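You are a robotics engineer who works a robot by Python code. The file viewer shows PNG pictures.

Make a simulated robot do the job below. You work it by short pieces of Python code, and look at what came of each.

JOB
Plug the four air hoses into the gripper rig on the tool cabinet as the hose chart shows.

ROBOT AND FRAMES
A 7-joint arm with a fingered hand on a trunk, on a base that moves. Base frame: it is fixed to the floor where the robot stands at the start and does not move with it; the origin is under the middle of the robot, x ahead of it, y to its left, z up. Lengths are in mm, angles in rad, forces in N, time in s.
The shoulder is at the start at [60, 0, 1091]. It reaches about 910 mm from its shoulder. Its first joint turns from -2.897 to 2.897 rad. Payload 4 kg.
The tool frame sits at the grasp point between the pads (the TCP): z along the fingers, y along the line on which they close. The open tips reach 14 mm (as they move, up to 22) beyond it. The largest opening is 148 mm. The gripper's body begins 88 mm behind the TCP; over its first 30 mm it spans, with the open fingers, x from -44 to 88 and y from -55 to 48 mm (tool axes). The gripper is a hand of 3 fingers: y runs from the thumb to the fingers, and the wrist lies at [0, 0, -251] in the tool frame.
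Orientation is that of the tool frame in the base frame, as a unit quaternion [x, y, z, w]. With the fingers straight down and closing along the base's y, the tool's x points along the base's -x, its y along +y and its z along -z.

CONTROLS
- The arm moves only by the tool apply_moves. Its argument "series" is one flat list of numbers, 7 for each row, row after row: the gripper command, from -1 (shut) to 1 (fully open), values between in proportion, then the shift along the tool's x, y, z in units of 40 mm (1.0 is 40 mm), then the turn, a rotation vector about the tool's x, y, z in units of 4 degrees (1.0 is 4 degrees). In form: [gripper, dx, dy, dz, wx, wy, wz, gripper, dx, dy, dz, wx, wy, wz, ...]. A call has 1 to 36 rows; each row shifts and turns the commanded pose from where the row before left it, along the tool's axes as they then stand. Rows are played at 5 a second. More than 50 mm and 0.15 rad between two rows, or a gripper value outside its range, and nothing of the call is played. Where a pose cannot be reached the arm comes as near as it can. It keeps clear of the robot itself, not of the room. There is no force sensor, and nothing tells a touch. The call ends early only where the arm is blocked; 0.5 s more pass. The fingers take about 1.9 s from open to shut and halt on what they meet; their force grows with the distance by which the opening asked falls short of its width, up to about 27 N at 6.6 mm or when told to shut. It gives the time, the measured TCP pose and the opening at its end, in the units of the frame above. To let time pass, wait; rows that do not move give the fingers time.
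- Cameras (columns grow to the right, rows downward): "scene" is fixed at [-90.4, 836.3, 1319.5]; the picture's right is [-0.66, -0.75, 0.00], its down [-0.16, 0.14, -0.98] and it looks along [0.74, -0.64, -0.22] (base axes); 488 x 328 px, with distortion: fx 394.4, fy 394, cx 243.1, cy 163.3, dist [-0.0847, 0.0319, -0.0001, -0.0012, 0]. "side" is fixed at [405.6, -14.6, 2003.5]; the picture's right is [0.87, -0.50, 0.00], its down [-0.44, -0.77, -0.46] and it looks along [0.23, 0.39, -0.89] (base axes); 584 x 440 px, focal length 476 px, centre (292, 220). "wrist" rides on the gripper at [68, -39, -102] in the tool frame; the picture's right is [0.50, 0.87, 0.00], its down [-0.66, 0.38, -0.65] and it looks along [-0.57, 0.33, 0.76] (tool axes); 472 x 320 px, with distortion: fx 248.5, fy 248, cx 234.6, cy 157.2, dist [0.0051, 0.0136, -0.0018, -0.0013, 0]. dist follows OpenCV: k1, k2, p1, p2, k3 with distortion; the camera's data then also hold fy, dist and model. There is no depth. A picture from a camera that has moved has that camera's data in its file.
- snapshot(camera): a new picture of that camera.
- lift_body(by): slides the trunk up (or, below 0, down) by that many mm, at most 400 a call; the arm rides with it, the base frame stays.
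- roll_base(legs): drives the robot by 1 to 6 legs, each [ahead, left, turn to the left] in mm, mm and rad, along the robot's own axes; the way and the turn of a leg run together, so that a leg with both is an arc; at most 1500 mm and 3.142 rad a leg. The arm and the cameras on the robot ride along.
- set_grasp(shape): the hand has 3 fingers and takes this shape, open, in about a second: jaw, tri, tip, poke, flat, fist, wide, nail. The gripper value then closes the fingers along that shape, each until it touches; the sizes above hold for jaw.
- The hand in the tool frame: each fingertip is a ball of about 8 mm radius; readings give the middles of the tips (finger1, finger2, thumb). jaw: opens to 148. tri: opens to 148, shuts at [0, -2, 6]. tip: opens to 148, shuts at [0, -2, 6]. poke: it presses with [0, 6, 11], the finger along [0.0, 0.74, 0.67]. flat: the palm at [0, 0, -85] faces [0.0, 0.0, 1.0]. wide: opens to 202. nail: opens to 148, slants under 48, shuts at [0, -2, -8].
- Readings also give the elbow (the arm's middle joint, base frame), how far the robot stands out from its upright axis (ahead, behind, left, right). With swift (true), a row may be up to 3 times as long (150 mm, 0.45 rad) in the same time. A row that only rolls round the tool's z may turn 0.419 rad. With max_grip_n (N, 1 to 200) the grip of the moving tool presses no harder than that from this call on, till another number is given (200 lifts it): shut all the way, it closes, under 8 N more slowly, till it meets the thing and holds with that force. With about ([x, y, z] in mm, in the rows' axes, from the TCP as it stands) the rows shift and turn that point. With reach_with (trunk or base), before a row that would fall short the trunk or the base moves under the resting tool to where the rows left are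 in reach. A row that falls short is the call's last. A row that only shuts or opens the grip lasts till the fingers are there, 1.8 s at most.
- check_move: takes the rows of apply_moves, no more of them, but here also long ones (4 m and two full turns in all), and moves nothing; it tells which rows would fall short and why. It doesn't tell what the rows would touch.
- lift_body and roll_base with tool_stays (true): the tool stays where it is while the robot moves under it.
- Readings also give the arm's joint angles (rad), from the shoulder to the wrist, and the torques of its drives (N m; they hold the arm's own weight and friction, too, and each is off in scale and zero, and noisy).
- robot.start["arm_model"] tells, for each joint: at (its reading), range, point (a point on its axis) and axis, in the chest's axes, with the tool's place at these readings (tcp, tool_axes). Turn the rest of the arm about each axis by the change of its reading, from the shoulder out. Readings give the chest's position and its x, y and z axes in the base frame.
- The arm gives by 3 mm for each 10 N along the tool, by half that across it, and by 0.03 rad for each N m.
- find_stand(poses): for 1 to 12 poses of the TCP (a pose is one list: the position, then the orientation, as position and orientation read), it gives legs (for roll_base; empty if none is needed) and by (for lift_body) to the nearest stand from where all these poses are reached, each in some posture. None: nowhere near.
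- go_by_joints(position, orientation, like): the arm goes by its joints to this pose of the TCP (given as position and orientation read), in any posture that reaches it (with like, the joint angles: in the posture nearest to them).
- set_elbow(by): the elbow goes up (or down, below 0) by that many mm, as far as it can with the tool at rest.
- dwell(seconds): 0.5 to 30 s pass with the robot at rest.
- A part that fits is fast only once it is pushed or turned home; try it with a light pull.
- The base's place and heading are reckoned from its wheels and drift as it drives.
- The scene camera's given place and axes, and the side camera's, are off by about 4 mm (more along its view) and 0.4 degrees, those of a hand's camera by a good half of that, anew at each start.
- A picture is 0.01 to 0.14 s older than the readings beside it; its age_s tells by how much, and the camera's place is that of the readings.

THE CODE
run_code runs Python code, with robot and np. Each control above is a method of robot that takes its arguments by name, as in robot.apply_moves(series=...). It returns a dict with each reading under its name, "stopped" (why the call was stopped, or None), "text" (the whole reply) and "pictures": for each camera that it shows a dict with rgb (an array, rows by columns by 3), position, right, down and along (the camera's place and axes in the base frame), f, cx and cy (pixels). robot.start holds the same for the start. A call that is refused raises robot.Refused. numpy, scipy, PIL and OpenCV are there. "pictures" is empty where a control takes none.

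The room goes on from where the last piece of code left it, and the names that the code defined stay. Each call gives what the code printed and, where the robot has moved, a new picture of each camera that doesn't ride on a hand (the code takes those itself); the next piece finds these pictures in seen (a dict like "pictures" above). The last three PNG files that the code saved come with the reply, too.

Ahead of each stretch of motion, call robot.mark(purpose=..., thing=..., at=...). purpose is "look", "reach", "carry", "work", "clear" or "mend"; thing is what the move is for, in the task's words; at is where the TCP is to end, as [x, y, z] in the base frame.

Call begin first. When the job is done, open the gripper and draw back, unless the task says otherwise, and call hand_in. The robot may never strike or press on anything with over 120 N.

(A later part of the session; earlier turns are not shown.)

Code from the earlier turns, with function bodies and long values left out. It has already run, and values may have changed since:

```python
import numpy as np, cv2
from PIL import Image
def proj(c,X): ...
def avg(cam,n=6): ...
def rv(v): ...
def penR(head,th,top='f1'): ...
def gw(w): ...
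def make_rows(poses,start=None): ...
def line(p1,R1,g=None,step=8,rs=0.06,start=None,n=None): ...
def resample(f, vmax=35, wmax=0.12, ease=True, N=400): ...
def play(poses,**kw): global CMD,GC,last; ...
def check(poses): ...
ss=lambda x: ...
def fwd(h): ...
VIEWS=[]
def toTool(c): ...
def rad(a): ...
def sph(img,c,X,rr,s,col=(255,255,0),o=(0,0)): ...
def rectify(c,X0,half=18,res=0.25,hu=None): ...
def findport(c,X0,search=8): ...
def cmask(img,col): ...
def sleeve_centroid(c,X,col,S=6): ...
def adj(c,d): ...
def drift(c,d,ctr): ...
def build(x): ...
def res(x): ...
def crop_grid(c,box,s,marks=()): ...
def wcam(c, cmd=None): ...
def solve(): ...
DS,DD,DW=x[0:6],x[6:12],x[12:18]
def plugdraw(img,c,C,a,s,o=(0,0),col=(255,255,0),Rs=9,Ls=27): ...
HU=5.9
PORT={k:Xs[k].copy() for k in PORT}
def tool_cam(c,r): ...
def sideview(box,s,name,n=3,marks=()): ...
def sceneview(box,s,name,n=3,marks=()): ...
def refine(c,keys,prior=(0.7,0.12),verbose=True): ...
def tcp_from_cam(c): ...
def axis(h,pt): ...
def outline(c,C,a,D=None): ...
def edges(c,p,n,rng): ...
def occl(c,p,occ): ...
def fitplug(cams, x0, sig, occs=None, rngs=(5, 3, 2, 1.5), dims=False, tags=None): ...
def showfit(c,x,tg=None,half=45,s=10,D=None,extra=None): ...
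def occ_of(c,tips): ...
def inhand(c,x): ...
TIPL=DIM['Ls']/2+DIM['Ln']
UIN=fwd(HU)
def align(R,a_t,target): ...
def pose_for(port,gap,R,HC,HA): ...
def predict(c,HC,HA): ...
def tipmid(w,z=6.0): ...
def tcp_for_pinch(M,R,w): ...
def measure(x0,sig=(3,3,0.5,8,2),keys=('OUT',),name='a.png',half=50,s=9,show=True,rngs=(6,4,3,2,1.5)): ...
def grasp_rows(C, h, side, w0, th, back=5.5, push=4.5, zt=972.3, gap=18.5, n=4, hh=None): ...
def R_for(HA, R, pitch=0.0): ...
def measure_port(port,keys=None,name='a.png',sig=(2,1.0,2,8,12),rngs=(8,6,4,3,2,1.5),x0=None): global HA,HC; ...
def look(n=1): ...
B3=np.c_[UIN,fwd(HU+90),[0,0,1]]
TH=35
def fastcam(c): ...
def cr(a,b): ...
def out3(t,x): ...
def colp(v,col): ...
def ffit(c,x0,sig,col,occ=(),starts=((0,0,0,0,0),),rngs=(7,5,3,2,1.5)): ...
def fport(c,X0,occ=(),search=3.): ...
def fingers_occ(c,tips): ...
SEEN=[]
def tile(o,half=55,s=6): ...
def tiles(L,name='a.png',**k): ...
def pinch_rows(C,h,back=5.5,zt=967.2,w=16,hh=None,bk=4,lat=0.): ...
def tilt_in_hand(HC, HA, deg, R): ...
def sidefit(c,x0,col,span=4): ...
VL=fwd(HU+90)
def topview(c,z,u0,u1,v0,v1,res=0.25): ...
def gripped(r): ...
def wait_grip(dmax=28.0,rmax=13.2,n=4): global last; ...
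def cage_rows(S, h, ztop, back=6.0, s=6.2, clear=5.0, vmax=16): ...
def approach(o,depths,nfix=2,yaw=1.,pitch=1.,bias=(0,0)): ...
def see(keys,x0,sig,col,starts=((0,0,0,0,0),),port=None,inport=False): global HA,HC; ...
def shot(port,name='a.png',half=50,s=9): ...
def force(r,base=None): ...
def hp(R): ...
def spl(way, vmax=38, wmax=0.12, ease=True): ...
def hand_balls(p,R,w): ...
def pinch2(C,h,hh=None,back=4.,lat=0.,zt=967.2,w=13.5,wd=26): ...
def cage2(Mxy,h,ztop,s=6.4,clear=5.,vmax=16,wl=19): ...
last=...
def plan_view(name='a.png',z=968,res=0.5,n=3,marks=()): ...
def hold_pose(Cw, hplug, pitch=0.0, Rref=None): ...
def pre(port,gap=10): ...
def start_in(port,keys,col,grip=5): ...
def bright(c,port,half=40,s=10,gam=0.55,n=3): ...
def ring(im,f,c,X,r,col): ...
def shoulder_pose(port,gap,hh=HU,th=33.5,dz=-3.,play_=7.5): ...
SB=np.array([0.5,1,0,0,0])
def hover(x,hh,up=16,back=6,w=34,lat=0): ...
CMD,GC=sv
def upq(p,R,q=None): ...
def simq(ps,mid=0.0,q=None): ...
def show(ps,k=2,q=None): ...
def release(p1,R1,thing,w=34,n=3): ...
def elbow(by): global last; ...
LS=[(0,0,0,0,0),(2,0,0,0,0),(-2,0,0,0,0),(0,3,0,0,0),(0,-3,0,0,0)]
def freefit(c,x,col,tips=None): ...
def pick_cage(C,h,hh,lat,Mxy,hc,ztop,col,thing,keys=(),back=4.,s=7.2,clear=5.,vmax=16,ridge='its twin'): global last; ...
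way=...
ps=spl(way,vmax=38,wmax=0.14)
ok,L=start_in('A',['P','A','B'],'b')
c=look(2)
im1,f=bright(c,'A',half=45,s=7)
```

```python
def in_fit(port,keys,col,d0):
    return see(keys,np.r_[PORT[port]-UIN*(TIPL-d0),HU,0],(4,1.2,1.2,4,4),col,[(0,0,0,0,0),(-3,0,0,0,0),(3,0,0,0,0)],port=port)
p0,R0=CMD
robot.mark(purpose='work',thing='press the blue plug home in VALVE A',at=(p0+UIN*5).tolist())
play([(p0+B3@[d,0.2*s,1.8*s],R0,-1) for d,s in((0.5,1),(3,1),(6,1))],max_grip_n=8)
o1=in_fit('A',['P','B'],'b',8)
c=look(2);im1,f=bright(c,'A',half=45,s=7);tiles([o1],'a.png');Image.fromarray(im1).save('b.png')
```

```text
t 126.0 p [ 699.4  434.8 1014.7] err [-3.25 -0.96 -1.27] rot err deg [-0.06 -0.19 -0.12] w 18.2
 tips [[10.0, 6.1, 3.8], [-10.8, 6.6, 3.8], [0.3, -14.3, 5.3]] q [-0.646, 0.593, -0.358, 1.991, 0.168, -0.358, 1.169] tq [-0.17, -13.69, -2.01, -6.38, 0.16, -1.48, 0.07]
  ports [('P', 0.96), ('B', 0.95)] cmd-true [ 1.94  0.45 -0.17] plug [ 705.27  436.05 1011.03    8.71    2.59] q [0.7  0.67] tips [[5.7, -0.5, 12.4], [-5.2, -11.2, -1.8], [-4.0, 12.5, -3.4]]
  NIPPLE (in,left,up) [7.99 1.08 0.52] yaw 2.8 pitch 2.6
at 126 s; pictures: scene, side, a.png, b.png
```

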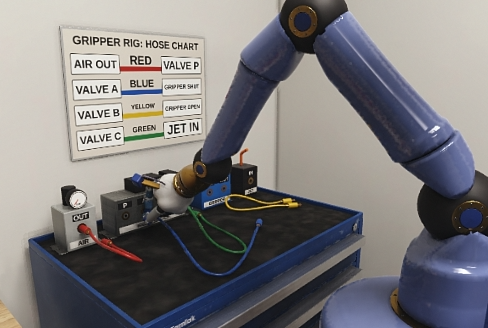

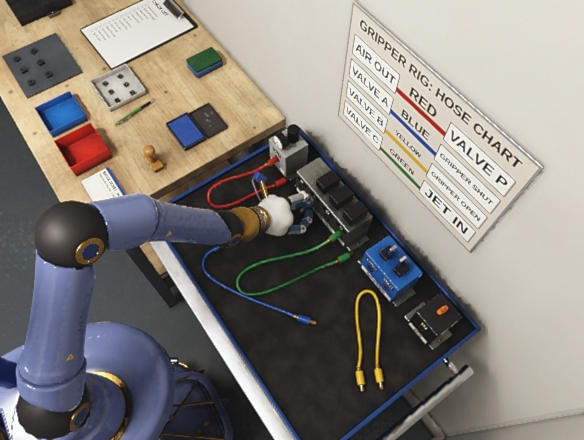

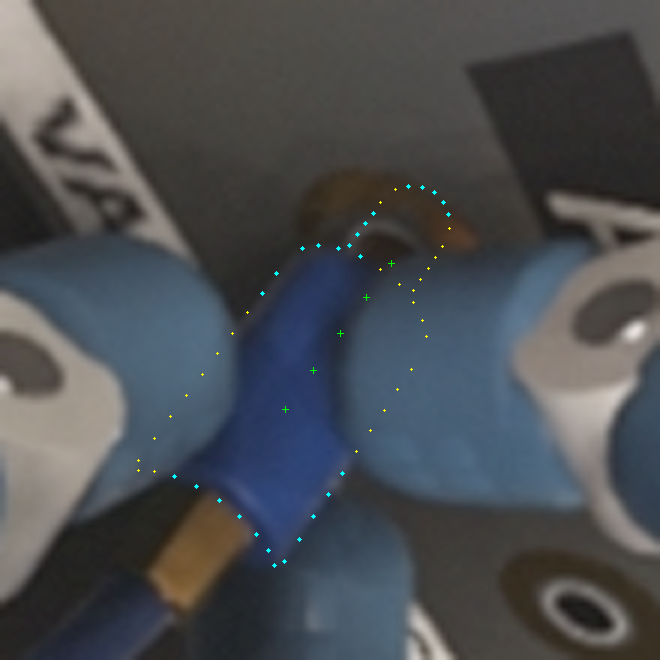

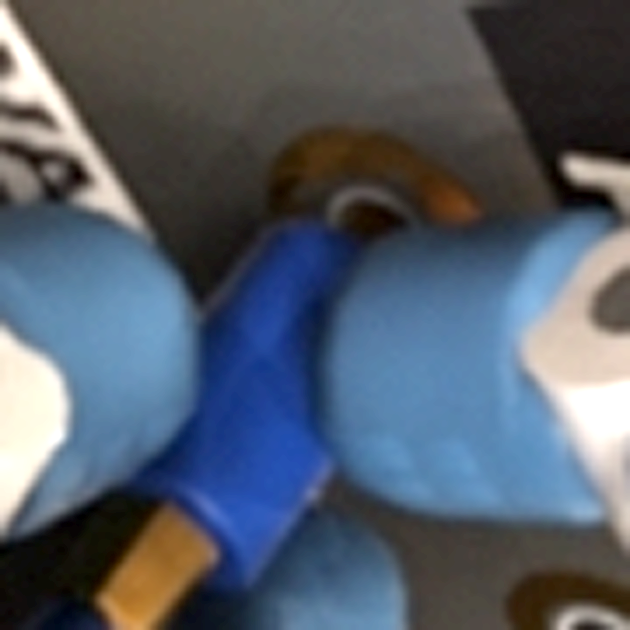

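```python
def press_home(port,keys,col,depth,thing,hh=HU,wopen=23):
    p0,R0=CMD;gap=15-depth;pS,RS=shoulder_pose(port,gap,hh=hh,play_=6.5)
    robot.mark(purpose='work',thing='press the '+thing+' home, from behind its sleeve',at=(pS+UIN*(gap+13.5)).tolist())
    pa=p0-UIN*3
    play([(pa,R0,gw(wopen))]+line(pS,RS,g=gw(wopen),n=3,start=(pa,R0)),max_grip_n=20)
    o=in_fit(port,keys,col,depth);T=o['tips'];cs=[o['c']]
    if o['e'][0]<4 or o['qual'][0]<0.55 or np.linalg.norm(o['e'][1:])>3.5:
        tiles([o],'a.png');print('NOT SEATED AS EXPECTED');return False
    gap2=15-o['e'][0];lat=-(T[1,1]+T[2,1])/2*0.7;ax=np.clip(-20-(T[1,0]+T[2,0])/2,-5,4)
    p1=pS+B3@[ax+0.5,np.clip(lat,-2,2),0];pE=shoulder_pose(port,0,hh=hh,play_=-7)[0]+B3@[0,np.clip(lat,-2,2),0]
    play([(p1,RS,gw(15)),(p1,RS,-1)]+line(pE,RS,g=-1,step=4,start=(p1,RS)),max_grip_n=12)
    c1=look(2);tq1=np.array(last['joint torques'])
    robot.mark(purpose='work',thing='light pull on the '+thing,at=(pE-UIN*15.5).tolist())
    play([(pE-UIN*d,RS,-1) for d in (6,12,15.5)],max_grip_n=12)
    c2=look(2);Lv=force(last);print('lever',Lv,'push-pull torque',tq1-np.array(last['joint torques']))
    Image.fromarray(np.hstack([bright(c_,port,half=45,s=5)[0] for c_ in(cs[0],c1,c2)])).save('a.png')
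    in_fit(port,keys,col,14);return True
OFF=np.array([0.3,-0.2,0.2])
press_home('A',['P','B'],'b',8,'blue plug in VALVE A')
```

```text
t 127.3 p [ 683.3  433.1 1015. ] err [-0.74 -0.85 -2.52] rot err deg [-0.1   0.04 -0.39] w 22.4
 tips [[15.2, 8.7, 5.0], [-16.3, 8.6, 4.9], [-0.1, -19.1, 6.5]] q [-0.75, 0.579, -0.438, 2.059, 0.248, -0.4, 1.168] tq [-0.53, -14.68, -1.93, -4.49, 0.07, -1.09, 0.06]
  ports [('P', 0.99)] cmd-true [ 0.59 -0.15  1.34] plug [ 704.42  436.93 1012.08    3.25   -2.74] q [0.86 0.55] tips [[-8.0, -1.0, 15.6], [-21.5, -17.3, -7.8], [-21.3, 14.8, -8.6]]
  NIPPLE (in,left,up) [ 7.24 -0.67 -1.08] yaw -2.7 pitch -2.7
t 130.1 p [ 691.1  436.5 1018.8] err [-13.24  -0.42   1.28] rot err deg [-0.13  0.43 -0.31] w 8.4
 tips [[5.0, 3.2, 3.1], [-11.6, 6.5, 4.9], [-0.6, -10.3, 5.4]] q [-0.738, 0.599, -0.433, 2.005, 0.248, -0.354, 1.161] tq [2.19, -15.08, -4.98, -11.79, 0.29, -3.68, 0.1]
t 131.0 p [ 689.8  436.8 1018.4] err [0.87 1.47 0.88] rot err deg [-0.13 -0.1  -0.26] w 6.7
 tips [[5.7, 4.1, 3.9], [-10.0, 6.2, 5.5], [0.0, -8.5, 4.7]] q [-0.744, 0.586, -0.431, 2.033, 0.251, -0.386, 1.159] tq [0.37, -11.18, -1.56, -2.62, 0.11, 0.06, 0.1]
lever [ 0.11 -0.1  -0.14 -0.36  0.01 -0.14 -0.  ] push-pull torque [ 1.82 -3.9  -3.42 -9.17  0.18 -3.74  0.  ]
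  ports [('P', 0.98)] cmd-true [-0.93 -1.33 -1.07] plug [ 709.42  437.27 1010.85    1.87   -4.32] q [0.4  0.55] tips [[-13.3, -0.2, 10.5], [-17.3, -10.2, -1.2], [-18.6, 7.5, 0.2]]
  NIPPLE (in,left,up) [12.16 -1.53 -3.09] yaw -4.0 pitch -4.3
at 131 s; pictures: scene, side, a.png
```

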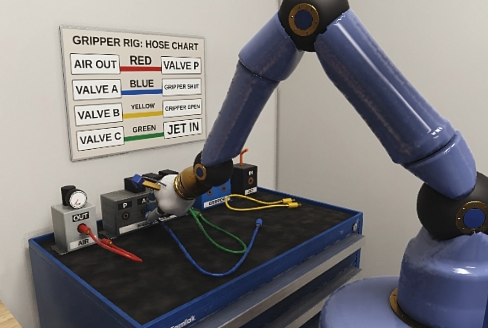

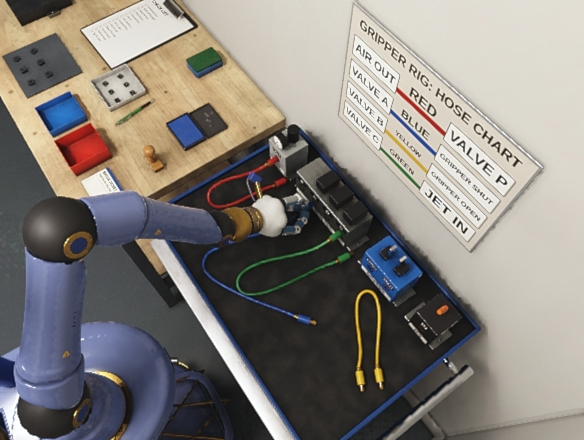

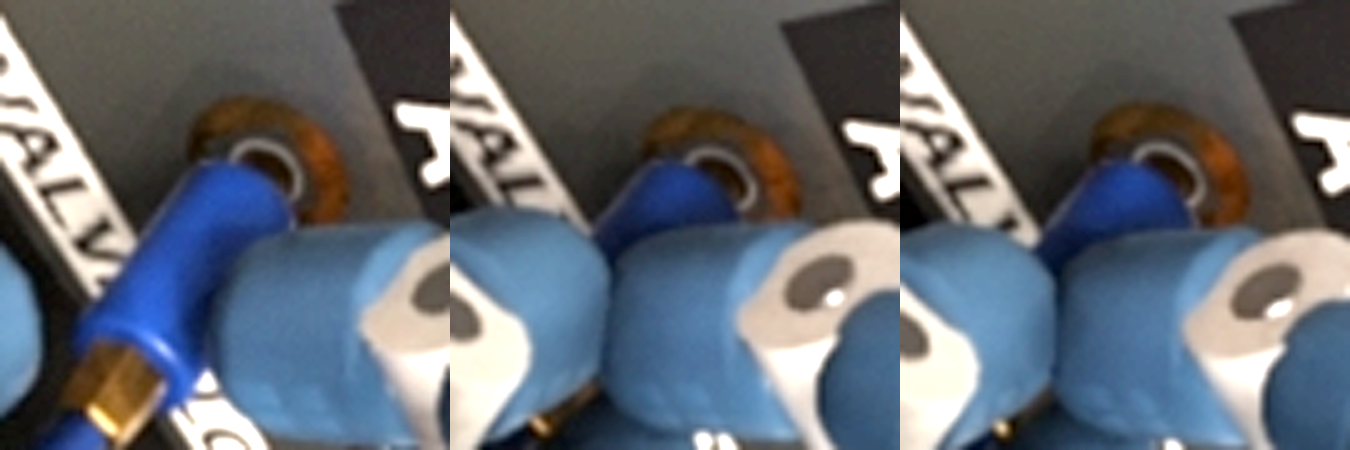

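```python
def portcam(c,keys):
    oc=fingers_occ(c,c['r']['fingertips']);Am=np.eye(3)/1.0**2;bm=np.zeros(3);c=dict(c)
    for k in keys:
        d,sc,vis=fport(c,PORT[k],oc[0]+oc[1]+oc[2],search=4.5)
        print('   ',k,d,round(sc,2),round(vis,2))
        if sc>0.8 and vis>0.35:
            v=PORT[k]-c['position'];L_=np.linalg.norm(v);v/=L_;Mx=(np.eye(3)-np.outer(v,v))/(0.05+L_/900)**2;Am+=Mx;bm+=Mx@(-d)
    c['position']=c['position']+np.linalg.solve(Am,bm);return c
cs=[SEEN[-2]['c'],portcam(adj(VIEWS[-3],DW),['P','B']),portcam(look(4),['P','B'])]
T=[]
for c_ in cs:
    im,f=bright(c_,'A',half=28,s=9)
    ring(im,f,c_,PORT['A'],3.7,(0,255,0));ring(im,f,c_,PORT['A'],11,(0,255,0));ring(im,f,c_,PORT['A']-UIN*7.5,7.5,(255,255,0))
    X=PORT['A']-UIN*7.5
    for v,col in((UIN,(255,0,0)),(VL,(0,255,255)),(np.array([0,0,1.]),(255,255,255))):
        q=proj(c_,[X,X+v*5]);cv2.line(im,f(q[0]),f(q[1]),col,1)
    T.append(im)
Image.fromarray(np.hstack(T)).save('a.png')
Image.fromarray(cs[-1]['rgb']).resize((944,640),Image.LANCZOS).save('b.png')
```

```text
P [ 0.09 -0.88 -0.5 ] 0.97 0.92
    B [-0.56  5.46  5.49] 1.0 0.0
    P [ 0.07 -0.69 -0.62] 0.98 0.86
    B [-0.56  5.46  5.49] 1.0 0.0
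at 131 s; pictures: a.png, b.png
```

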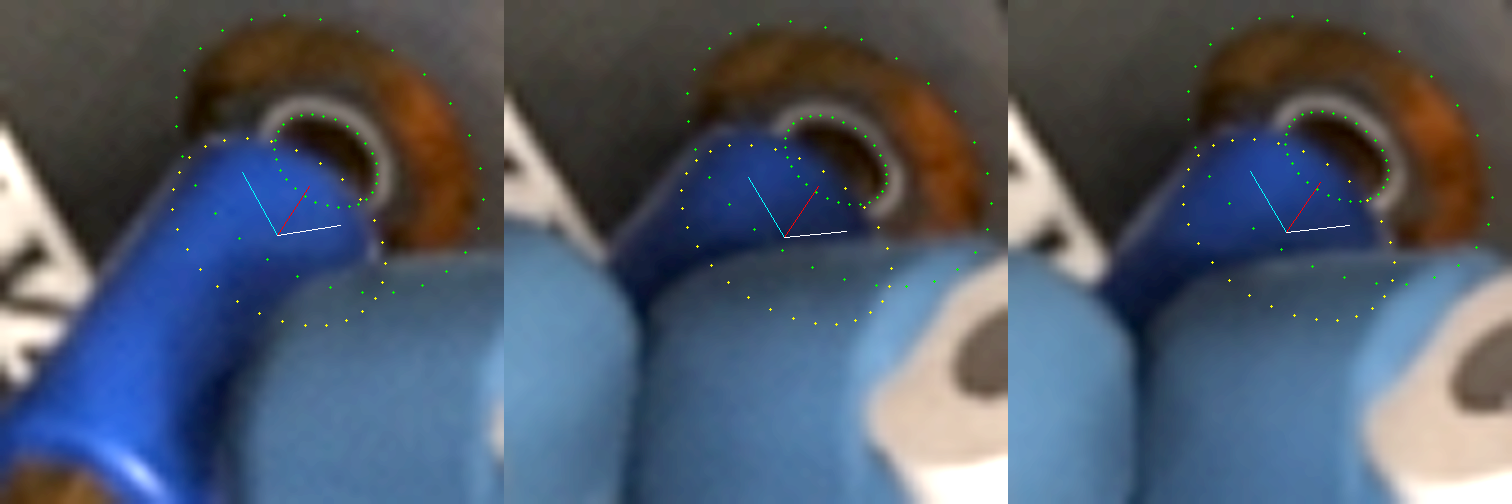

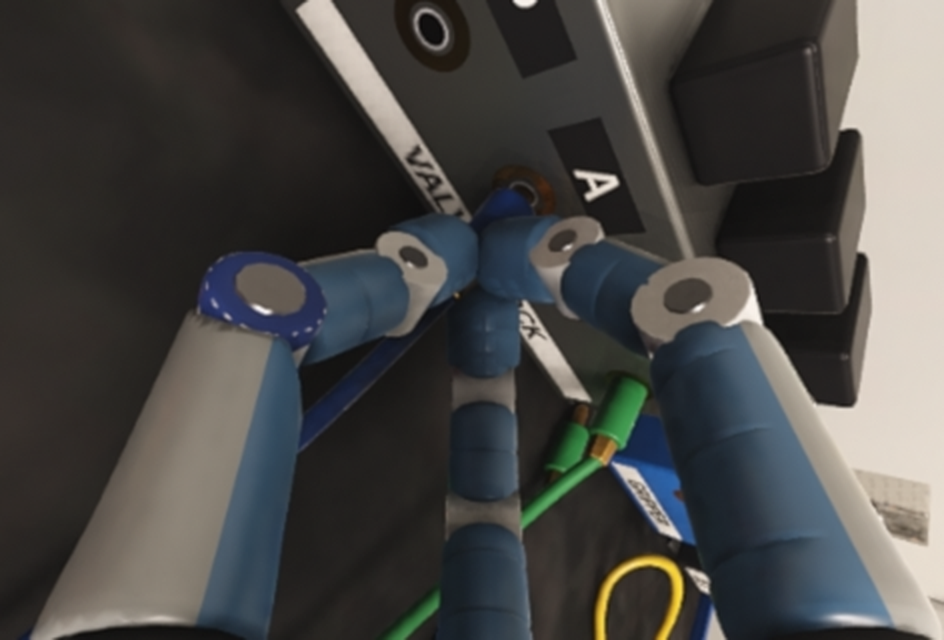

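```python
p0,R0=CMD;p1=p0+B3@[1.5,-2,3]
robot.mark(purpose='work',thing='press the blue plug home in VALVE A',at=(p1+UIN*13).tolist())
play([(p1+UIN*d,R0,-1) for d in (0,3,6.5,10,13)],max_grip_n=9)
def portshot(cs,port,gap=0,half=28,s=9,name='a.png'):
    T=[]
    for c_ in cs:
        im,f=bright(c_,port,half=half,s=s)
        ring(im,f,c_,PORT[port],11,(0,255,0));ring(im,f,c_,PORT[port]-UIN*gap,7.5,(255,255,0));T.append(im)
    Image.fromarray(np.hstack(T)).save(name)
c1=portcam(look(3),['P','B']);portshot([c1],'A',0,half=36)
```

```text
t 132.5 p [ 697.3  436.2 1020.4] err [-6.25  1.37 -0.12] rot err deg [-0.14  0.48 -0.07] w 6.8
 tips [[4.0, 2.8, 3.4], [-11.6, 6.6, 5.1], [0.0, -8.5, 4.7]] q [-0.719, 0.593, -0.421, 1.997, 0.237, -0.347, 1.157] tq [2.49, -14.99, -5.13, -8.71, 0.37, -2.71, 0.05]
    P [ 0.05 -0.5  -0.75] 0.96 0.95
    B [-0.56  5.46  5.49] 1.0 0.0
at 133 s; pictures: scene, side, a.png
```

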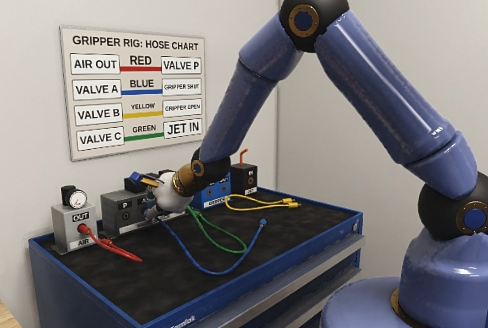

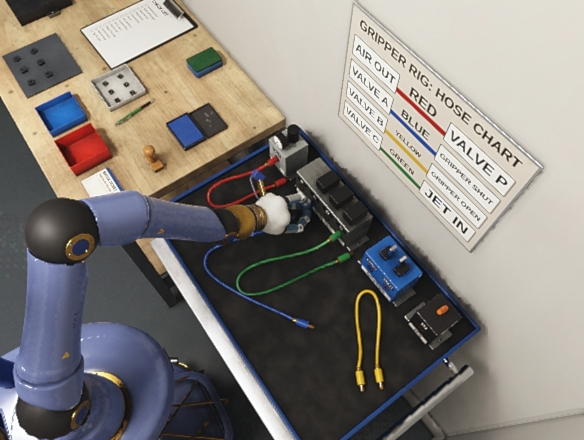

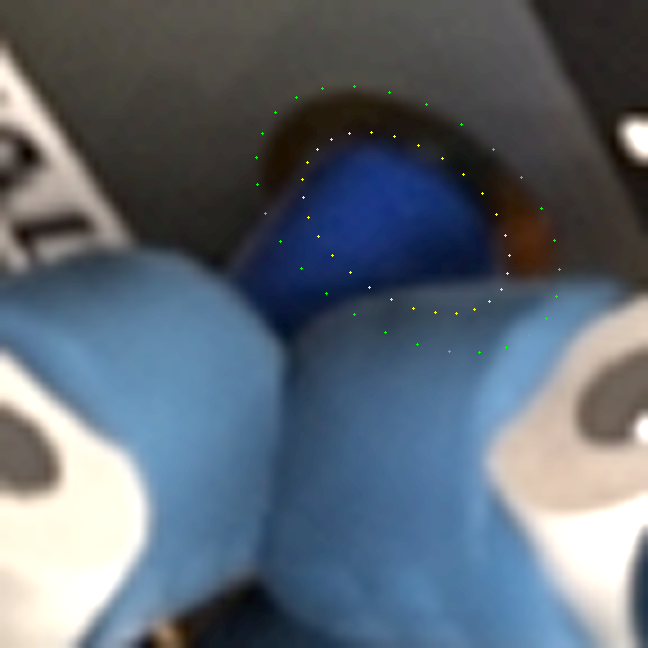

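```python
p0,R0=CMD
robot.mark(purpose='work',thing='light pull on the blue plug in VALVE A',at=(p0-UIN*13).tolist())
play([(p0+UIN*d,R0,-1) for d in (3,3,-4,-10,-13)],max_grip_n=12)
c2=portcam(look(3),['P','B']);portshot([c1,c2],'A',0,half=36)
plan_view('b.png')
```

```text
t 134.1 p [ 692.   435.3 1021.4] err [1.38 1.81 0.88] rot err deg [-0.04 -0.2  -0.34] w 5.6
 tips [[4.0, 2.8, 3.4], [-8.8, 5.7, 3.9], [0.0, -8.5, 4.7]] q [-0.728, 0.579, -0.422, 2.03, 0.246, -0.379, 1.152] tq [0.3, -12.62, -2.55, -1.79, 0.3, 0.09, 0.01]
    P [ 0.04 -0.38 -1.19] 0.98 0.86
    B [-0.56  5.46  5.49] 1.0 0.0
at 134 s; pictures: scene, side, a.png, b.png
```

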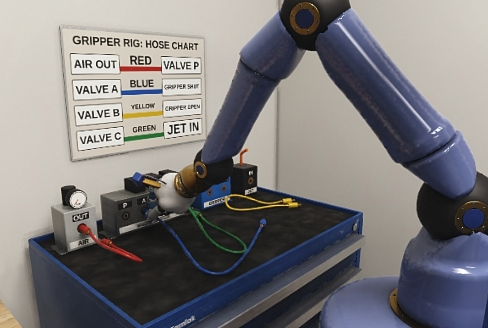

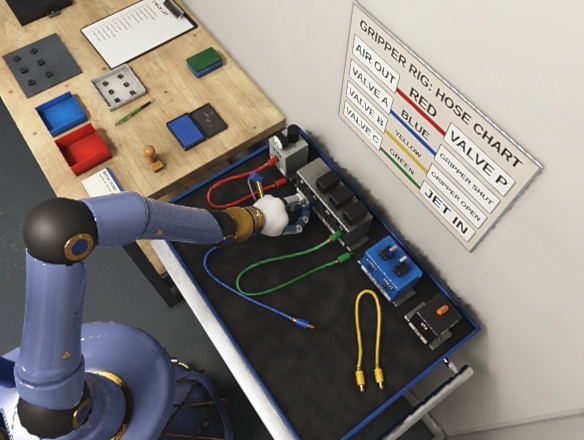

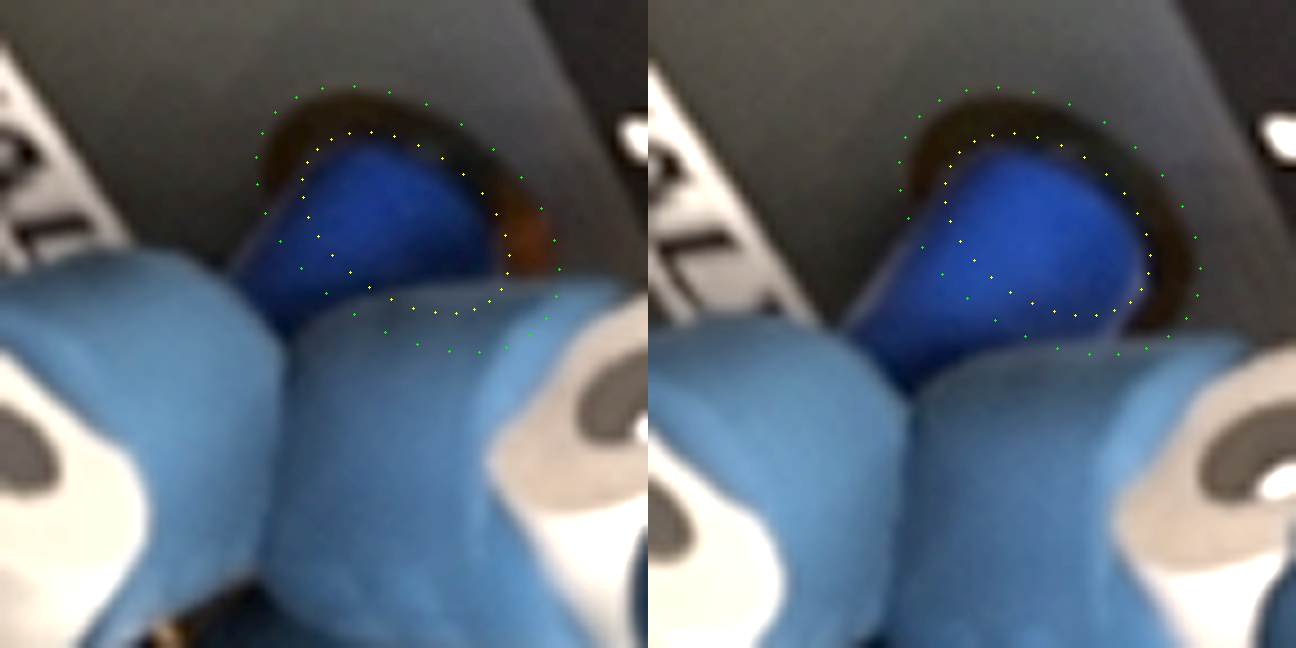

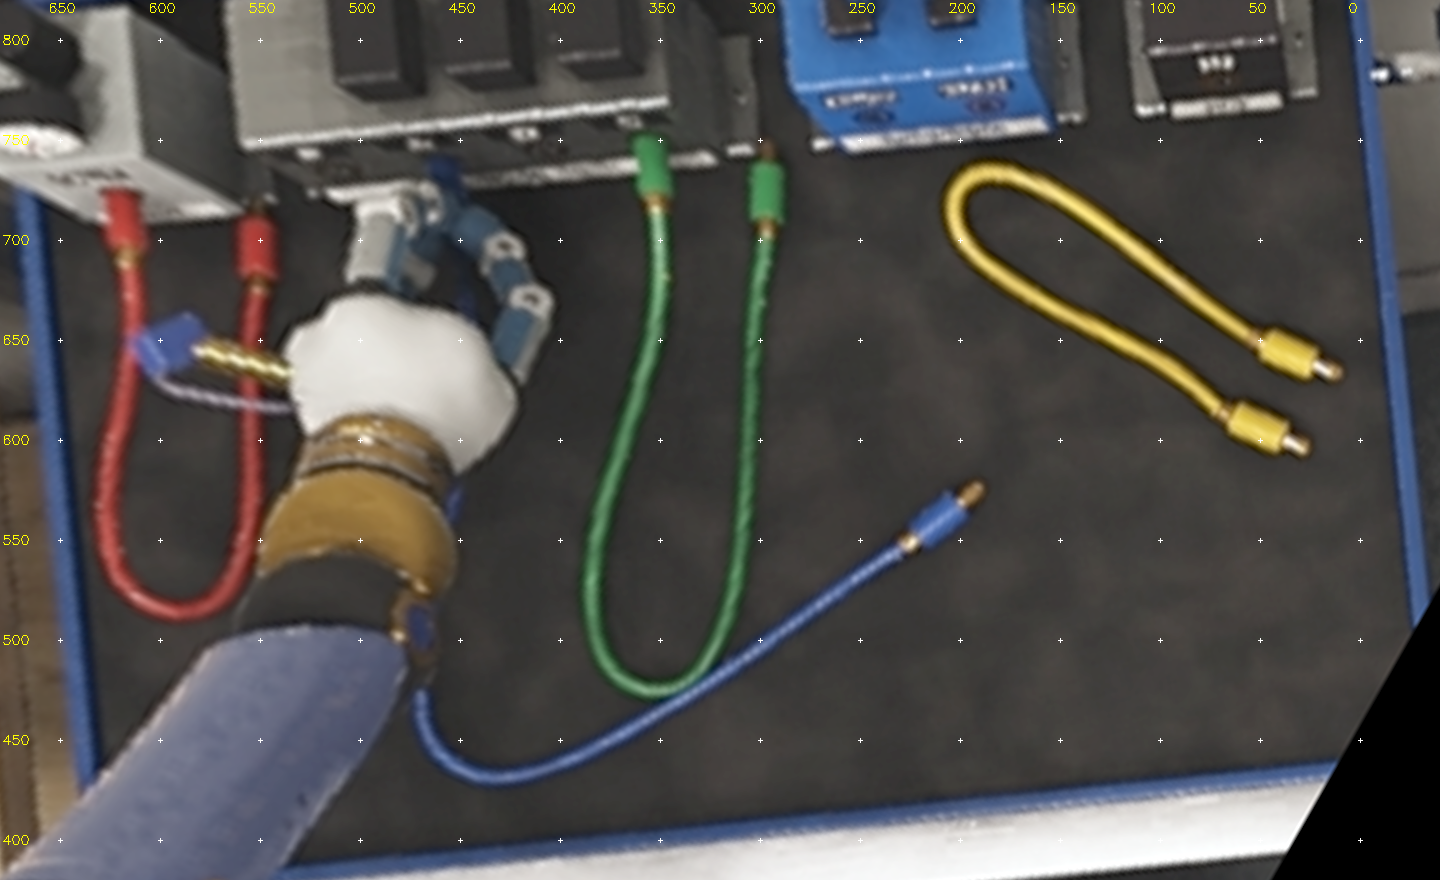

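```python
sdn=adj(avg('side',4),DD)
xr=sidefit(sdn,np.r_[696,552,970.4,2,0],'r',span=3);print(xr[1],xr[3]);xr2=xr[1]-SB
scn=adj(avg('scene',5),DS)
sideview((250,140,320,205),12,'a.png',n=4)
Image.fromarray(crop_grid(scn,(60,200,160,275),10)).save('b.png')
# trace the plugged red hose in 3D
def hose3d(ca,cb,col,xs,y0,z0):
    ma=cv2.GaussianBlur(colp(ca['rgb'].astype(float),col).astype(np.float32),(0,0),0.8);mb=cv2.GaussianBlur(colp(cb['rgb'].astype(float),col).astype(np.float32),(0,0),0.8)
    pa,pb=fastcam(ca)[0],fastcam(cb)[0];out=[]
    for x in xs:
        Y,Z=np.meshgrid(y0+np.arange(-12,12.1,.5),z0+np.arange(-14,8.1,.5));X=np.stack([Y*0+x,Y,Z],-1)
        qa=pa(X).astype(np.float32);qb=pb(X).astype(np.float32)
        s=(cv2.remap(ma,qa[...,0],qa[...,1],1)*cv2.remap(mb,qb[...,0],qb[...,1],1))**3
        if s.max()>0.01: y0=(s*Y).sum()/s.sum();z0=(s*Z).sum()/s.sum()
        out.append((x,y0,z0,s.max()))
    return np.array(out)
print(hose3d(sdn,scn,'r',range(670,540,-15),588,1011))
```

```text
[694.33 550.91 970.4    3.34   0.08] (np.float64(0.9473684210526315), np.float64(0.7834475878041487))
[[ 670.    589.2  1012.1     0.91]
 [ 655.    588.85 1009.05    0.82]
 [ 640.    591.34 1010.64    0.54]
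 [ 625.    590.6  1008.18    0.91]
 [ 610.    589.97 1011.64    0.98]
 [ 595.    591.3  1015.23    1.  ]
 [ 580.    592.86 1018.78    1.  ]
 [ 565.    593.08 1021.22    1.  ]
 [ 550.    591.79 1023.17    1.  ]]
at 134 s; pictures: a.png, b.png
```

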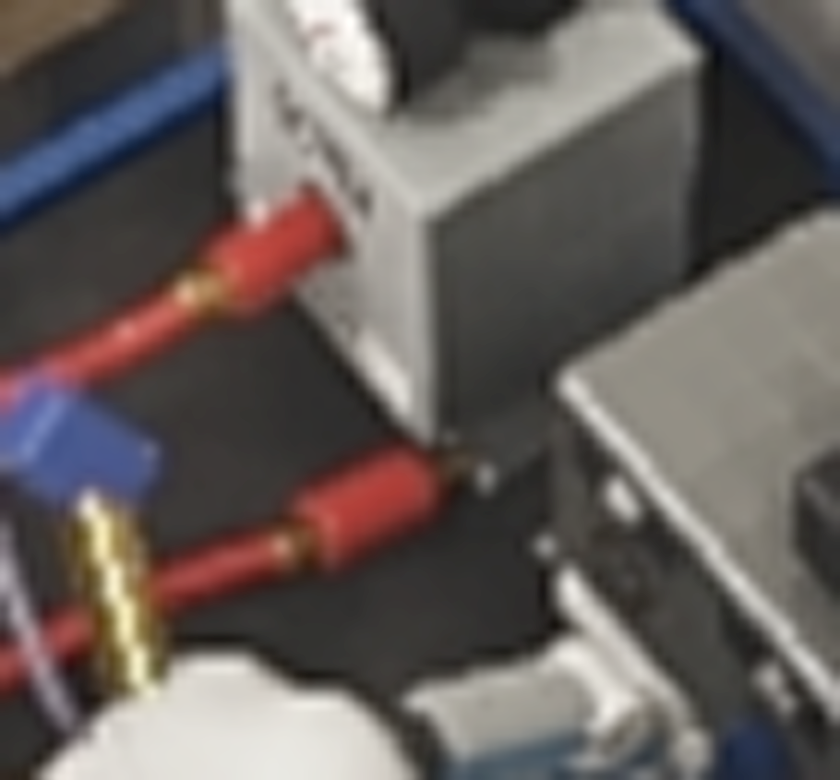

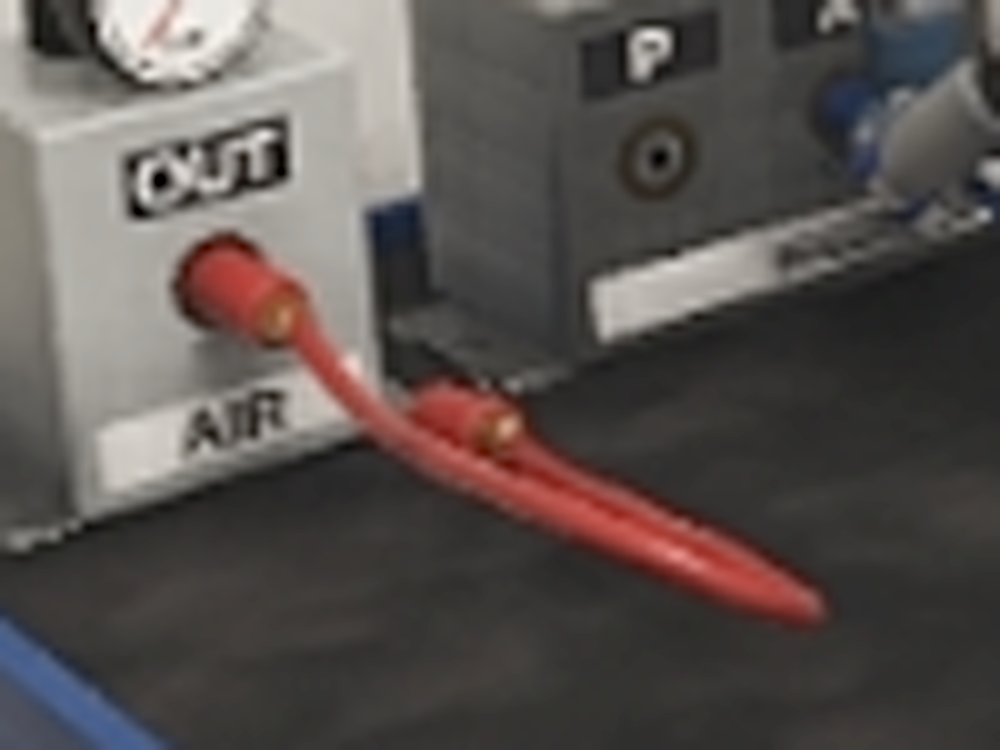

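```python
OFF=np.array([0.4,-0.2,0.5])
hv=hover(xr2,15,up=16,back=8,w=28,lat=-6)
p0,R0=CMD;p1=p0-UIN*22+[0,0,26];R1=penR(6,29)
sv=(CMD,GC);CMD=[p1,R1];GC=gw(32)
ps=spl([(np.array([668,505,1046.]),penR(13,28),gw(30)),(hv[0]+[-8,-4,22],penR(15,33),gw(28)),hv],vmax=30)
CMD,GC=sv
Rr=penR(HU,21);pr_=tcp_for_pinch(PORT['OUT']-UIN*33.5+[0,0,13],Rr,15)
show([(p1,R1,GC)]+ps+[(hv[0]-[0,0,18],hv[1],0),(hv[0]+[-10,0,10],penR(12,28),0),(pr_+[0,-30,5],penR(9,22),0),(pr_,Rr,0),(pr_+[0,-50,10],penR(6,27),0),(pre('P')+[-5,0,4],penR(6,33),0)],1)
```

```text
14 rows
[[ 668.74  431.23 1046.52    6.     29.     -0.79    0.5    -0.46    2.15    0.27   -0.49    1.13    0.    247.53  387.09 1421.43]
 [ 668.49  442.7  1046.51    7.2    28.66   -0.79    0.51   -0.45    2.14    0.27   -0.5     1.13    0.    247.61  389.86 1420.16]
 [ 668.15  465.64 1046.43    9.55   28.21   -0.81    0.52   -0.43    2.12    0.26   -0.5     1.13    0.    247.82  395.37 1417.5 ]
 [ 668.    494.32 1046.17   12.2    28.01   -0.83    0.54   -0.41    2.09    0.26   -0.49    1.12    0.    247.92  402.93 1413.72]
 [ 670.86  521.64 1040.48   14.07   29.31   -0.85    0.57   -0.4     2.02    0.28   -0.44    1.11    0.    250.5   412.89 1406.99]
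 [ 680.28  539.88 1021.16   15.     33.1    -0.84    0.63   -0.38    1.93    0.28   -0.34    1.11    0.    262.32  422.76 1394.08]
 [ 685.69  543.2  1006.74   15.     34.56   -0.82    0.67   -0.37    1.89    0.27   -0.32    1.12    0.    271.31  427.28 1385.16]
 [ 687.94  543.61  999.95   15.     35.     -0.81    0.68   -0.36    1.88    0.27   -0.31    1.13    0.    275.67  428.69 1381.1 ]
 [ 687.94  543.61  981.95   15.     35.     -0.8     0.72   -0.34    1.88    0.26   -0.35    1.14    0.    284.07  433.22 1371.51]
 [ 677.94  543.61 1009.95   12.     28.     -0.93    0.7    -0.44    1.96    0.4    -0.49    1.12    0.    258.8   449.31 1377.71]
 [ 673.56  558.14 1039.17    9.     22.     -1.07    0.71   -0.53    1.96    0.58   -0.56    1.06    0.    234.13  469.37 1376.27]
 [ 673.56  588.14 1034.17    5.9    21.     -1.19    0.8    -0.61    1.86    0.83   -0.51    0.95    0.    218.93  500.88 1353.62]
 [ 673.56  538.14 1044.17    6.     27.     -1.1     0.67   -0.6     1.95    0.67   -0.41    0.98    0.    226.31  461.64 1386.94]
 [ 677.12  483.9  1015.76    6.     33.     -0.89    0.62   -0.48    2.01    0.44   -0.37    1.08    0.    255.27  426.59 1396.02]]
at 134 s; pictures: none, as the robot has not moved
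```

```python
release(p1,R1,'blue hose plug in VALVE A',w=32)
robot.mark(purpose='reach',thing='red hose, second plug',at=hv[0].tolist())
ps=spl([(np.array([668,505,1046.]),penR(13,28),gw(30)),(hv[0]+[-8,-4,22],penR(15,33),gw(28)),hv],vmax=30)
play(ps)
or2=see(['P'],xr2,(2,2,.3,6,2),'r',LS);freefit(or2['c'],or2['x'],'r')
tiles([or2],'a.png');Image.fromarray(or2['c']['rgb']).resize((944,640),Image.LANCZOS).save('b.png')
```

```text
t 135.5 p [ 668.4  429.4 1045.7] err [-0.34 -1.83 -0.82] rot err deg [-0.19  0.13 -0.32] w 32.8
 tips [[19.8, 12.0, 5.1], [-20.6, 12.5, 6.4], [0.1, -23.4, 6.3]] q [-0.794, 0.501, -0.461, 2.147, 0.29, -0.489, 1.114] tq [-0.76, -13.42, -1.76, -4.42, 0.12, -1.02, 0.06]
t 137.4 p [690.  542.4 997.1] err [ 2.06 -1.21 -2.85] rot err deg [-0.17  0.03 -0.16] w 26.3
 tips [[18.6, 10.6, 5.5], [-19.0, 10.9, 6.4], [0.1, -22.5, 5.2]] q [-0.81, 0.688, -0.354, 1.871, 0.279, -0.312, 1.114] tq [-0.25, -16.13, -1.31, -5.35, -0.06, -1.09, 0.14]
  ports [('P', 0.96)] cmd-true [-0.75  0.49  1.5 ] plug [694.87 547.31 970.41   5.9   -9.36] q [1.   0.77] tips [[3.0, -0.8, 43.5], [-7.1, -22.4, 14.4], [-14.2, 15.4, 13.7]]
  free fit [697.64 545.46 966.73   7.29  -0.15] sd [1.29 0.67 1.52 0.73 0.92] q [1.   0.49]
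at 137 s; pictures: scene, side, a.png, b.png
```

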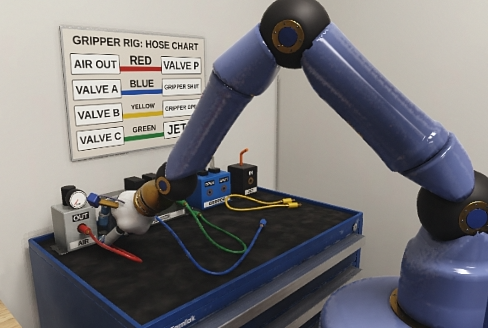

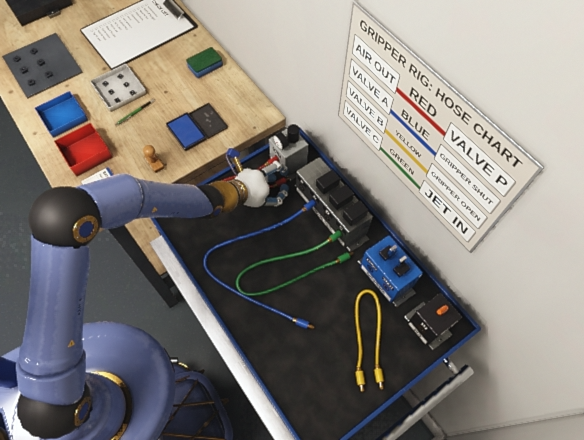

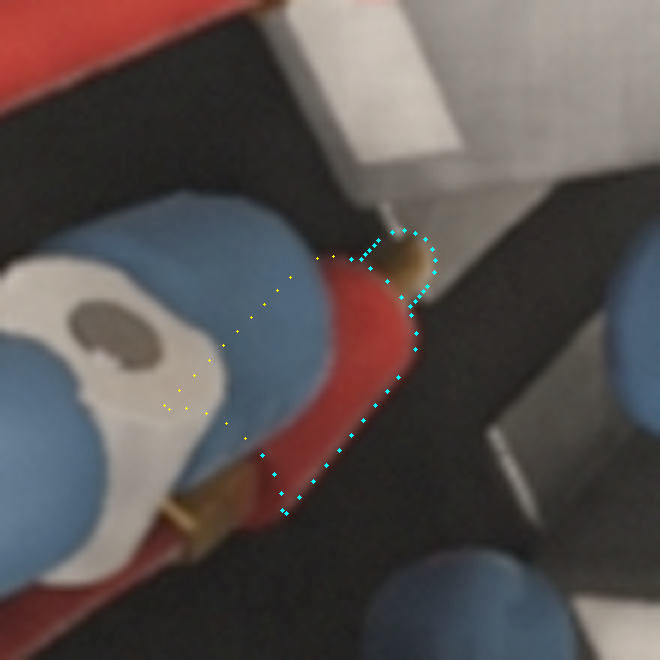

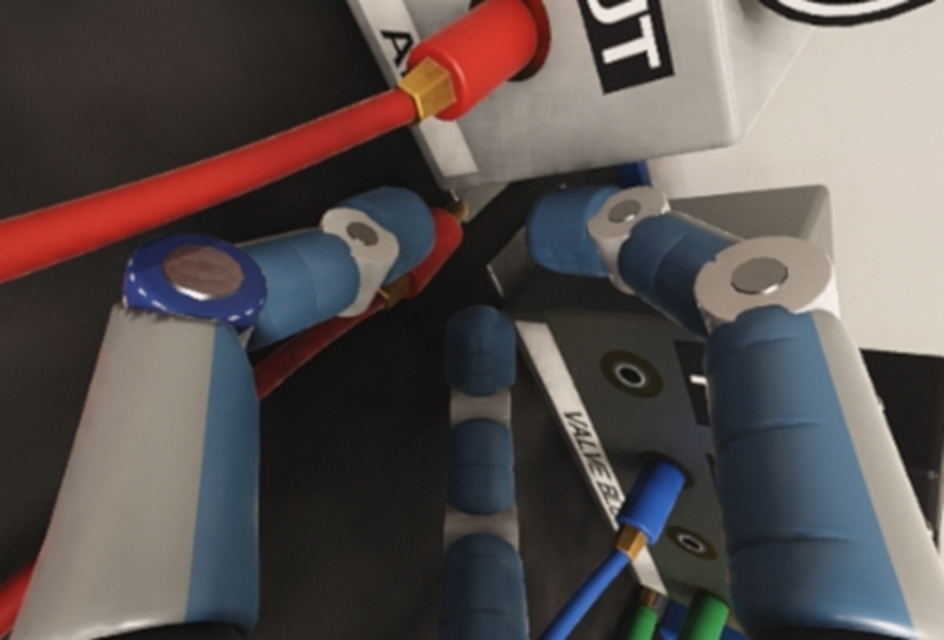

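```python
def pinch3(C,h,hh,back,lat0,lat1,zt=967.2,w=13.5,wd=26):
    R=penR(hh,TH);M=np.array(C,float)-back*fwd(h)+lat1*fwd(h+90);M[2]=zt
    pG=tcp_for_pinch(M,R,17)+OFF;b=-fwd(h);l=fwd(h+90)*(lat0-lat1);dz=CMD[0][2]-pG[2]
    ps=[(pG+[0,0,z]+k*b+s*l,R,gw(wd)) for z,k,s in((15,3,.9),(10,1.5,.5),(6,0,.2),(2.5,0,0)) if z<dz-2]
    return ps+[(pG+[0,0,1],R,gw(21.5)),(pG,R,gw(w)),(pG,R,gw(w))]
def mp(M,h,th,w=15): R=penR(h,th);return tcp_for_pinch(np.array(M,float),R,w)+OFF,R,GC
def recage(M,h,th,s,wl=19):
    pA,R1,_=mp(M,h,th);pB=mp(np.array(M)-[0,0,s],h,th,13)[0]
    return [(pA+(pB-pA)*k,R1,g) for k,g in((.3,gw(wl)),(.75,gw(wl)),(1,gw(wl)),(1,-1),(1,-1))]
def strip(cs,name='b.png'): Image.fromarray(np.hstack([cv2.resize(c_['rgb'][50:230,140:320],None,fx=3,fy=3,interpolation=cv2.INTER_CUBIC) for c_ in cs])).save(name)
OFF=np.array([-0.4,0.4,1.1])
ps=pinch3([694.5,548,970.4],5,15,3.5,-5,-0.7)
robot.mark(purpose='reach',thing='red hose, second plug',at=ps[-1][0].tolist())
play(ps,max_grip_n=4.5);ok=wait_grip();cP=look(1);print(ok,gripped(last))
if ok and gripped(last)[0]>24.5:
    OFF=np.array([0.3,0.3,0.5]);Mr=PORT['OUT']-UIN*34+[0,0,13.3]
    a=spl([mp([684,544,985],13,31),mp([678,546,1016],11,24),mp([676.3,564,1030],8,21),mp(Mr+[0,-1.5,4.5],HU,21),mp(Mr,HU,21)],vmax=24)
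    b=recage(Mr,HU,21,7.3)
    robot.mark(purpose='carry',thing='red plug: rest it on the plugged one to take a full grip',at=b[-1][0].tolist())
    play(a);cQ=look(1);play(b,max_grip_n=6);last=robot.dwell(seconds=0.5);print(last['fingertips'],last['grip_width'])
    o=see([],np.r_[Mr+3.5*UIN,HU,12],(3,3,2.5,12,10),'r',[(0,0,0,0,0),(0,0,0,10,0),(0,0,0,-10,0),(0,0,0,0,8),(0,0,0,0,-8)])
    tiles([o],'a.png');strip([cP,cQ,o['c']])
else: strip([cP])
```

```text
t 139.2 p [691.7 547.  978.8] err [ 1.2  -0.35  0.3 ] rot err deg [-0.17  0.03 -0.16] w 21.2
 tips [[12.3, 8.6, 3.5], [-13.1, 8.3, 4.4], [-0.6, -16.5, 4.3]] q [-0.799, 0.737, -0.337, 1.854, 0.284, -0.344, 1.122] tq [-0.52, -16.35, -1.45, -4.37, -0.02, -0.71, 0.09]
  wait 139.7 18.9 [[11.5, 6.5, 4.2], [-13.4, 8.9, 5.0], [-0.6, -16.5, 4.3]]
  wait 140.2 18.8 [[11.5, 6.5, 4.2], [-13.4, 8.9, 5.0], [-0.6, -16.5, 4.3]]
  wait 140.7 18.8 [[11.5, 6.5, 4.2], [-13.4, 8.9, 5.0], [-0.6, -16.5, 4.3]]
  wait 141.2 18.8 [[11.5, 6.5, 4.2], [-12.7, 8.3, 4.1], [-0.6, -16.5, 4.3]]
False (np.float64(27.595108262154), np.float64(13.209292143521045))
at 141 s; pictures: scene, side, b.png
```

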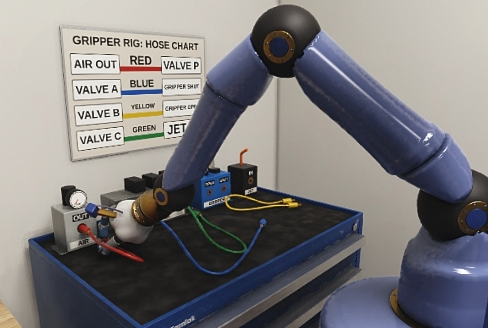

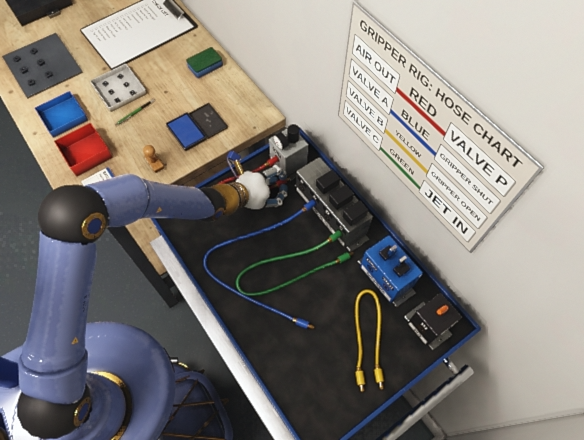

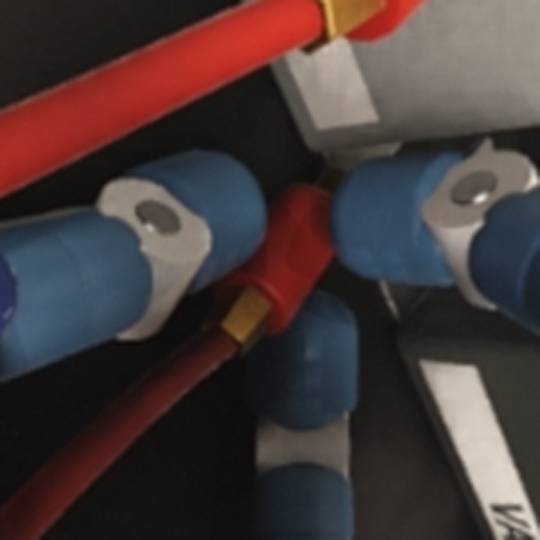

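```python
o=see(['P'],np.r_[694.5,547.5,970.4,7,0],(2,2,1.0,8,4),'r',LS);tiles([o],'a.png')
for nm,c_,x_,col in(('now',o['c'],o['x'],'r'),):
    xf=freefit(c_,x_,col)
```

```text
ports [] cmd-true [-0.81  0.51  0.05] plug [694.11 546.04 970.47   8.76  -6.57] q [1.   0.76] tips [[6.4, 2.5, 17.2], [-1.8, -12.3, -0.2], [-5.4, 14.9, -2.3]]
  free fit [701.42 542.22 963.97  12.57  -0.14] sd [1.34 0.76 1.36 1.01 0.81] q [1.   0.61]
at 141 s; pictures: a.png
```

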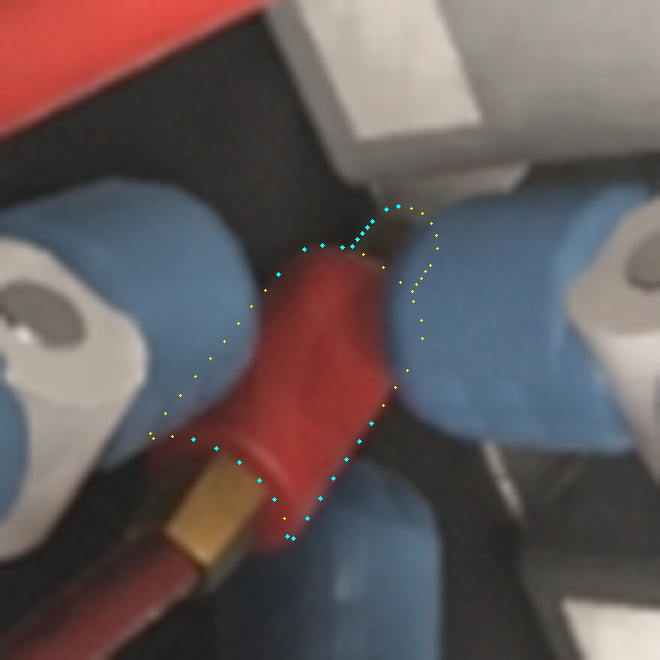

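```python
cP=o['c']
OFF=np.array([0.,0.3,0.5]);Mr=PORT['OUT']-UIN*34+[0,0,13.3]
a=spl([mp([684,544,985],13,31),mp([678,546,1016],11,24),mp([676.3,564,1030],8,21),mp(Mr+[0,-1.5,4.5],HU,21),mp(Mr,HU,21)],vmax=24)
b=recage(Mr,HU,21,7.3)
robot.mark(purpose='carry',thing='red plug: rest it on the plugged one to take a full grip',at=b[-1][0].tolist())
play(a);cQ=look(1);d,rt=gripped(last);print(d,rt)
if d>25.3:
    play(b,max_grip_n=6);last=robot.dwell(seconds=0.5);print(last['fingertips'],last['grip_width'])
o=see([],np.r_[Mr+3.5*UIN,HU,12],(3,3,2.5,12,10),'r',[(0,0,0,0,0),(0,0,0,10,0),(0,0,0,-10,0),(0,0,0,0,8),(0,0,0,0,-8)])
tiles([o],'a.png');strip([cP,cQ,o['c']])
```

```text
t 143.1 p [ 674.8  587.1 1033.6] err [ 1.74 -1.29 -1.37] rot err deg [-0.16 -0.06 -0.11] w 17.1
 tips [[8.6, 5.2, 3.2], [-12.6, 8.0, 4.1], [0.1, -15.0, 4.4]] q [-1.199, 0.812, -0.616, 1.855, 0.84, -0.504, 0.951] tq [-0.56, -16.51, -3.33, -4.23, -0.13, -1.16, 0.13]
26.27508325391187 10.047818472546172
t 144.8 p [ 674.5  588.8 1026.5] err [ 1.62  0.43 -0.71] rot err deg [-0.16 -0.06 -0.11] w 17.5
 tips [[10.8, 6.0, 3.9], [-12.3, 9.3, 5.0], [0.2, -14.1, 5.2]] q [-1.194, 0.827, -0.606, 1.854, 0.836, -0.517, 0.963] tq [-0.63, -15.95, -3.37, -4.11, -0.06, -1.0, 0.09]
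[[11.7, 5.8, 5.2], [-12.3, 9.3, 5.0], [-0.4, -15.6, 5.2]] 15.1
  ports [] cmd-true [-0.93  0.16  0.42] plug [ 678.12  590.73 1026.03   10.76   10.26] q [1.   0.75] tips [[6.7, -1.7, 10.0], [-4.6, -16.1, -5.9], [-3.1, 11.4, -8.3]]
at 145 s; pictures: scene, side, a.png, b.png
```

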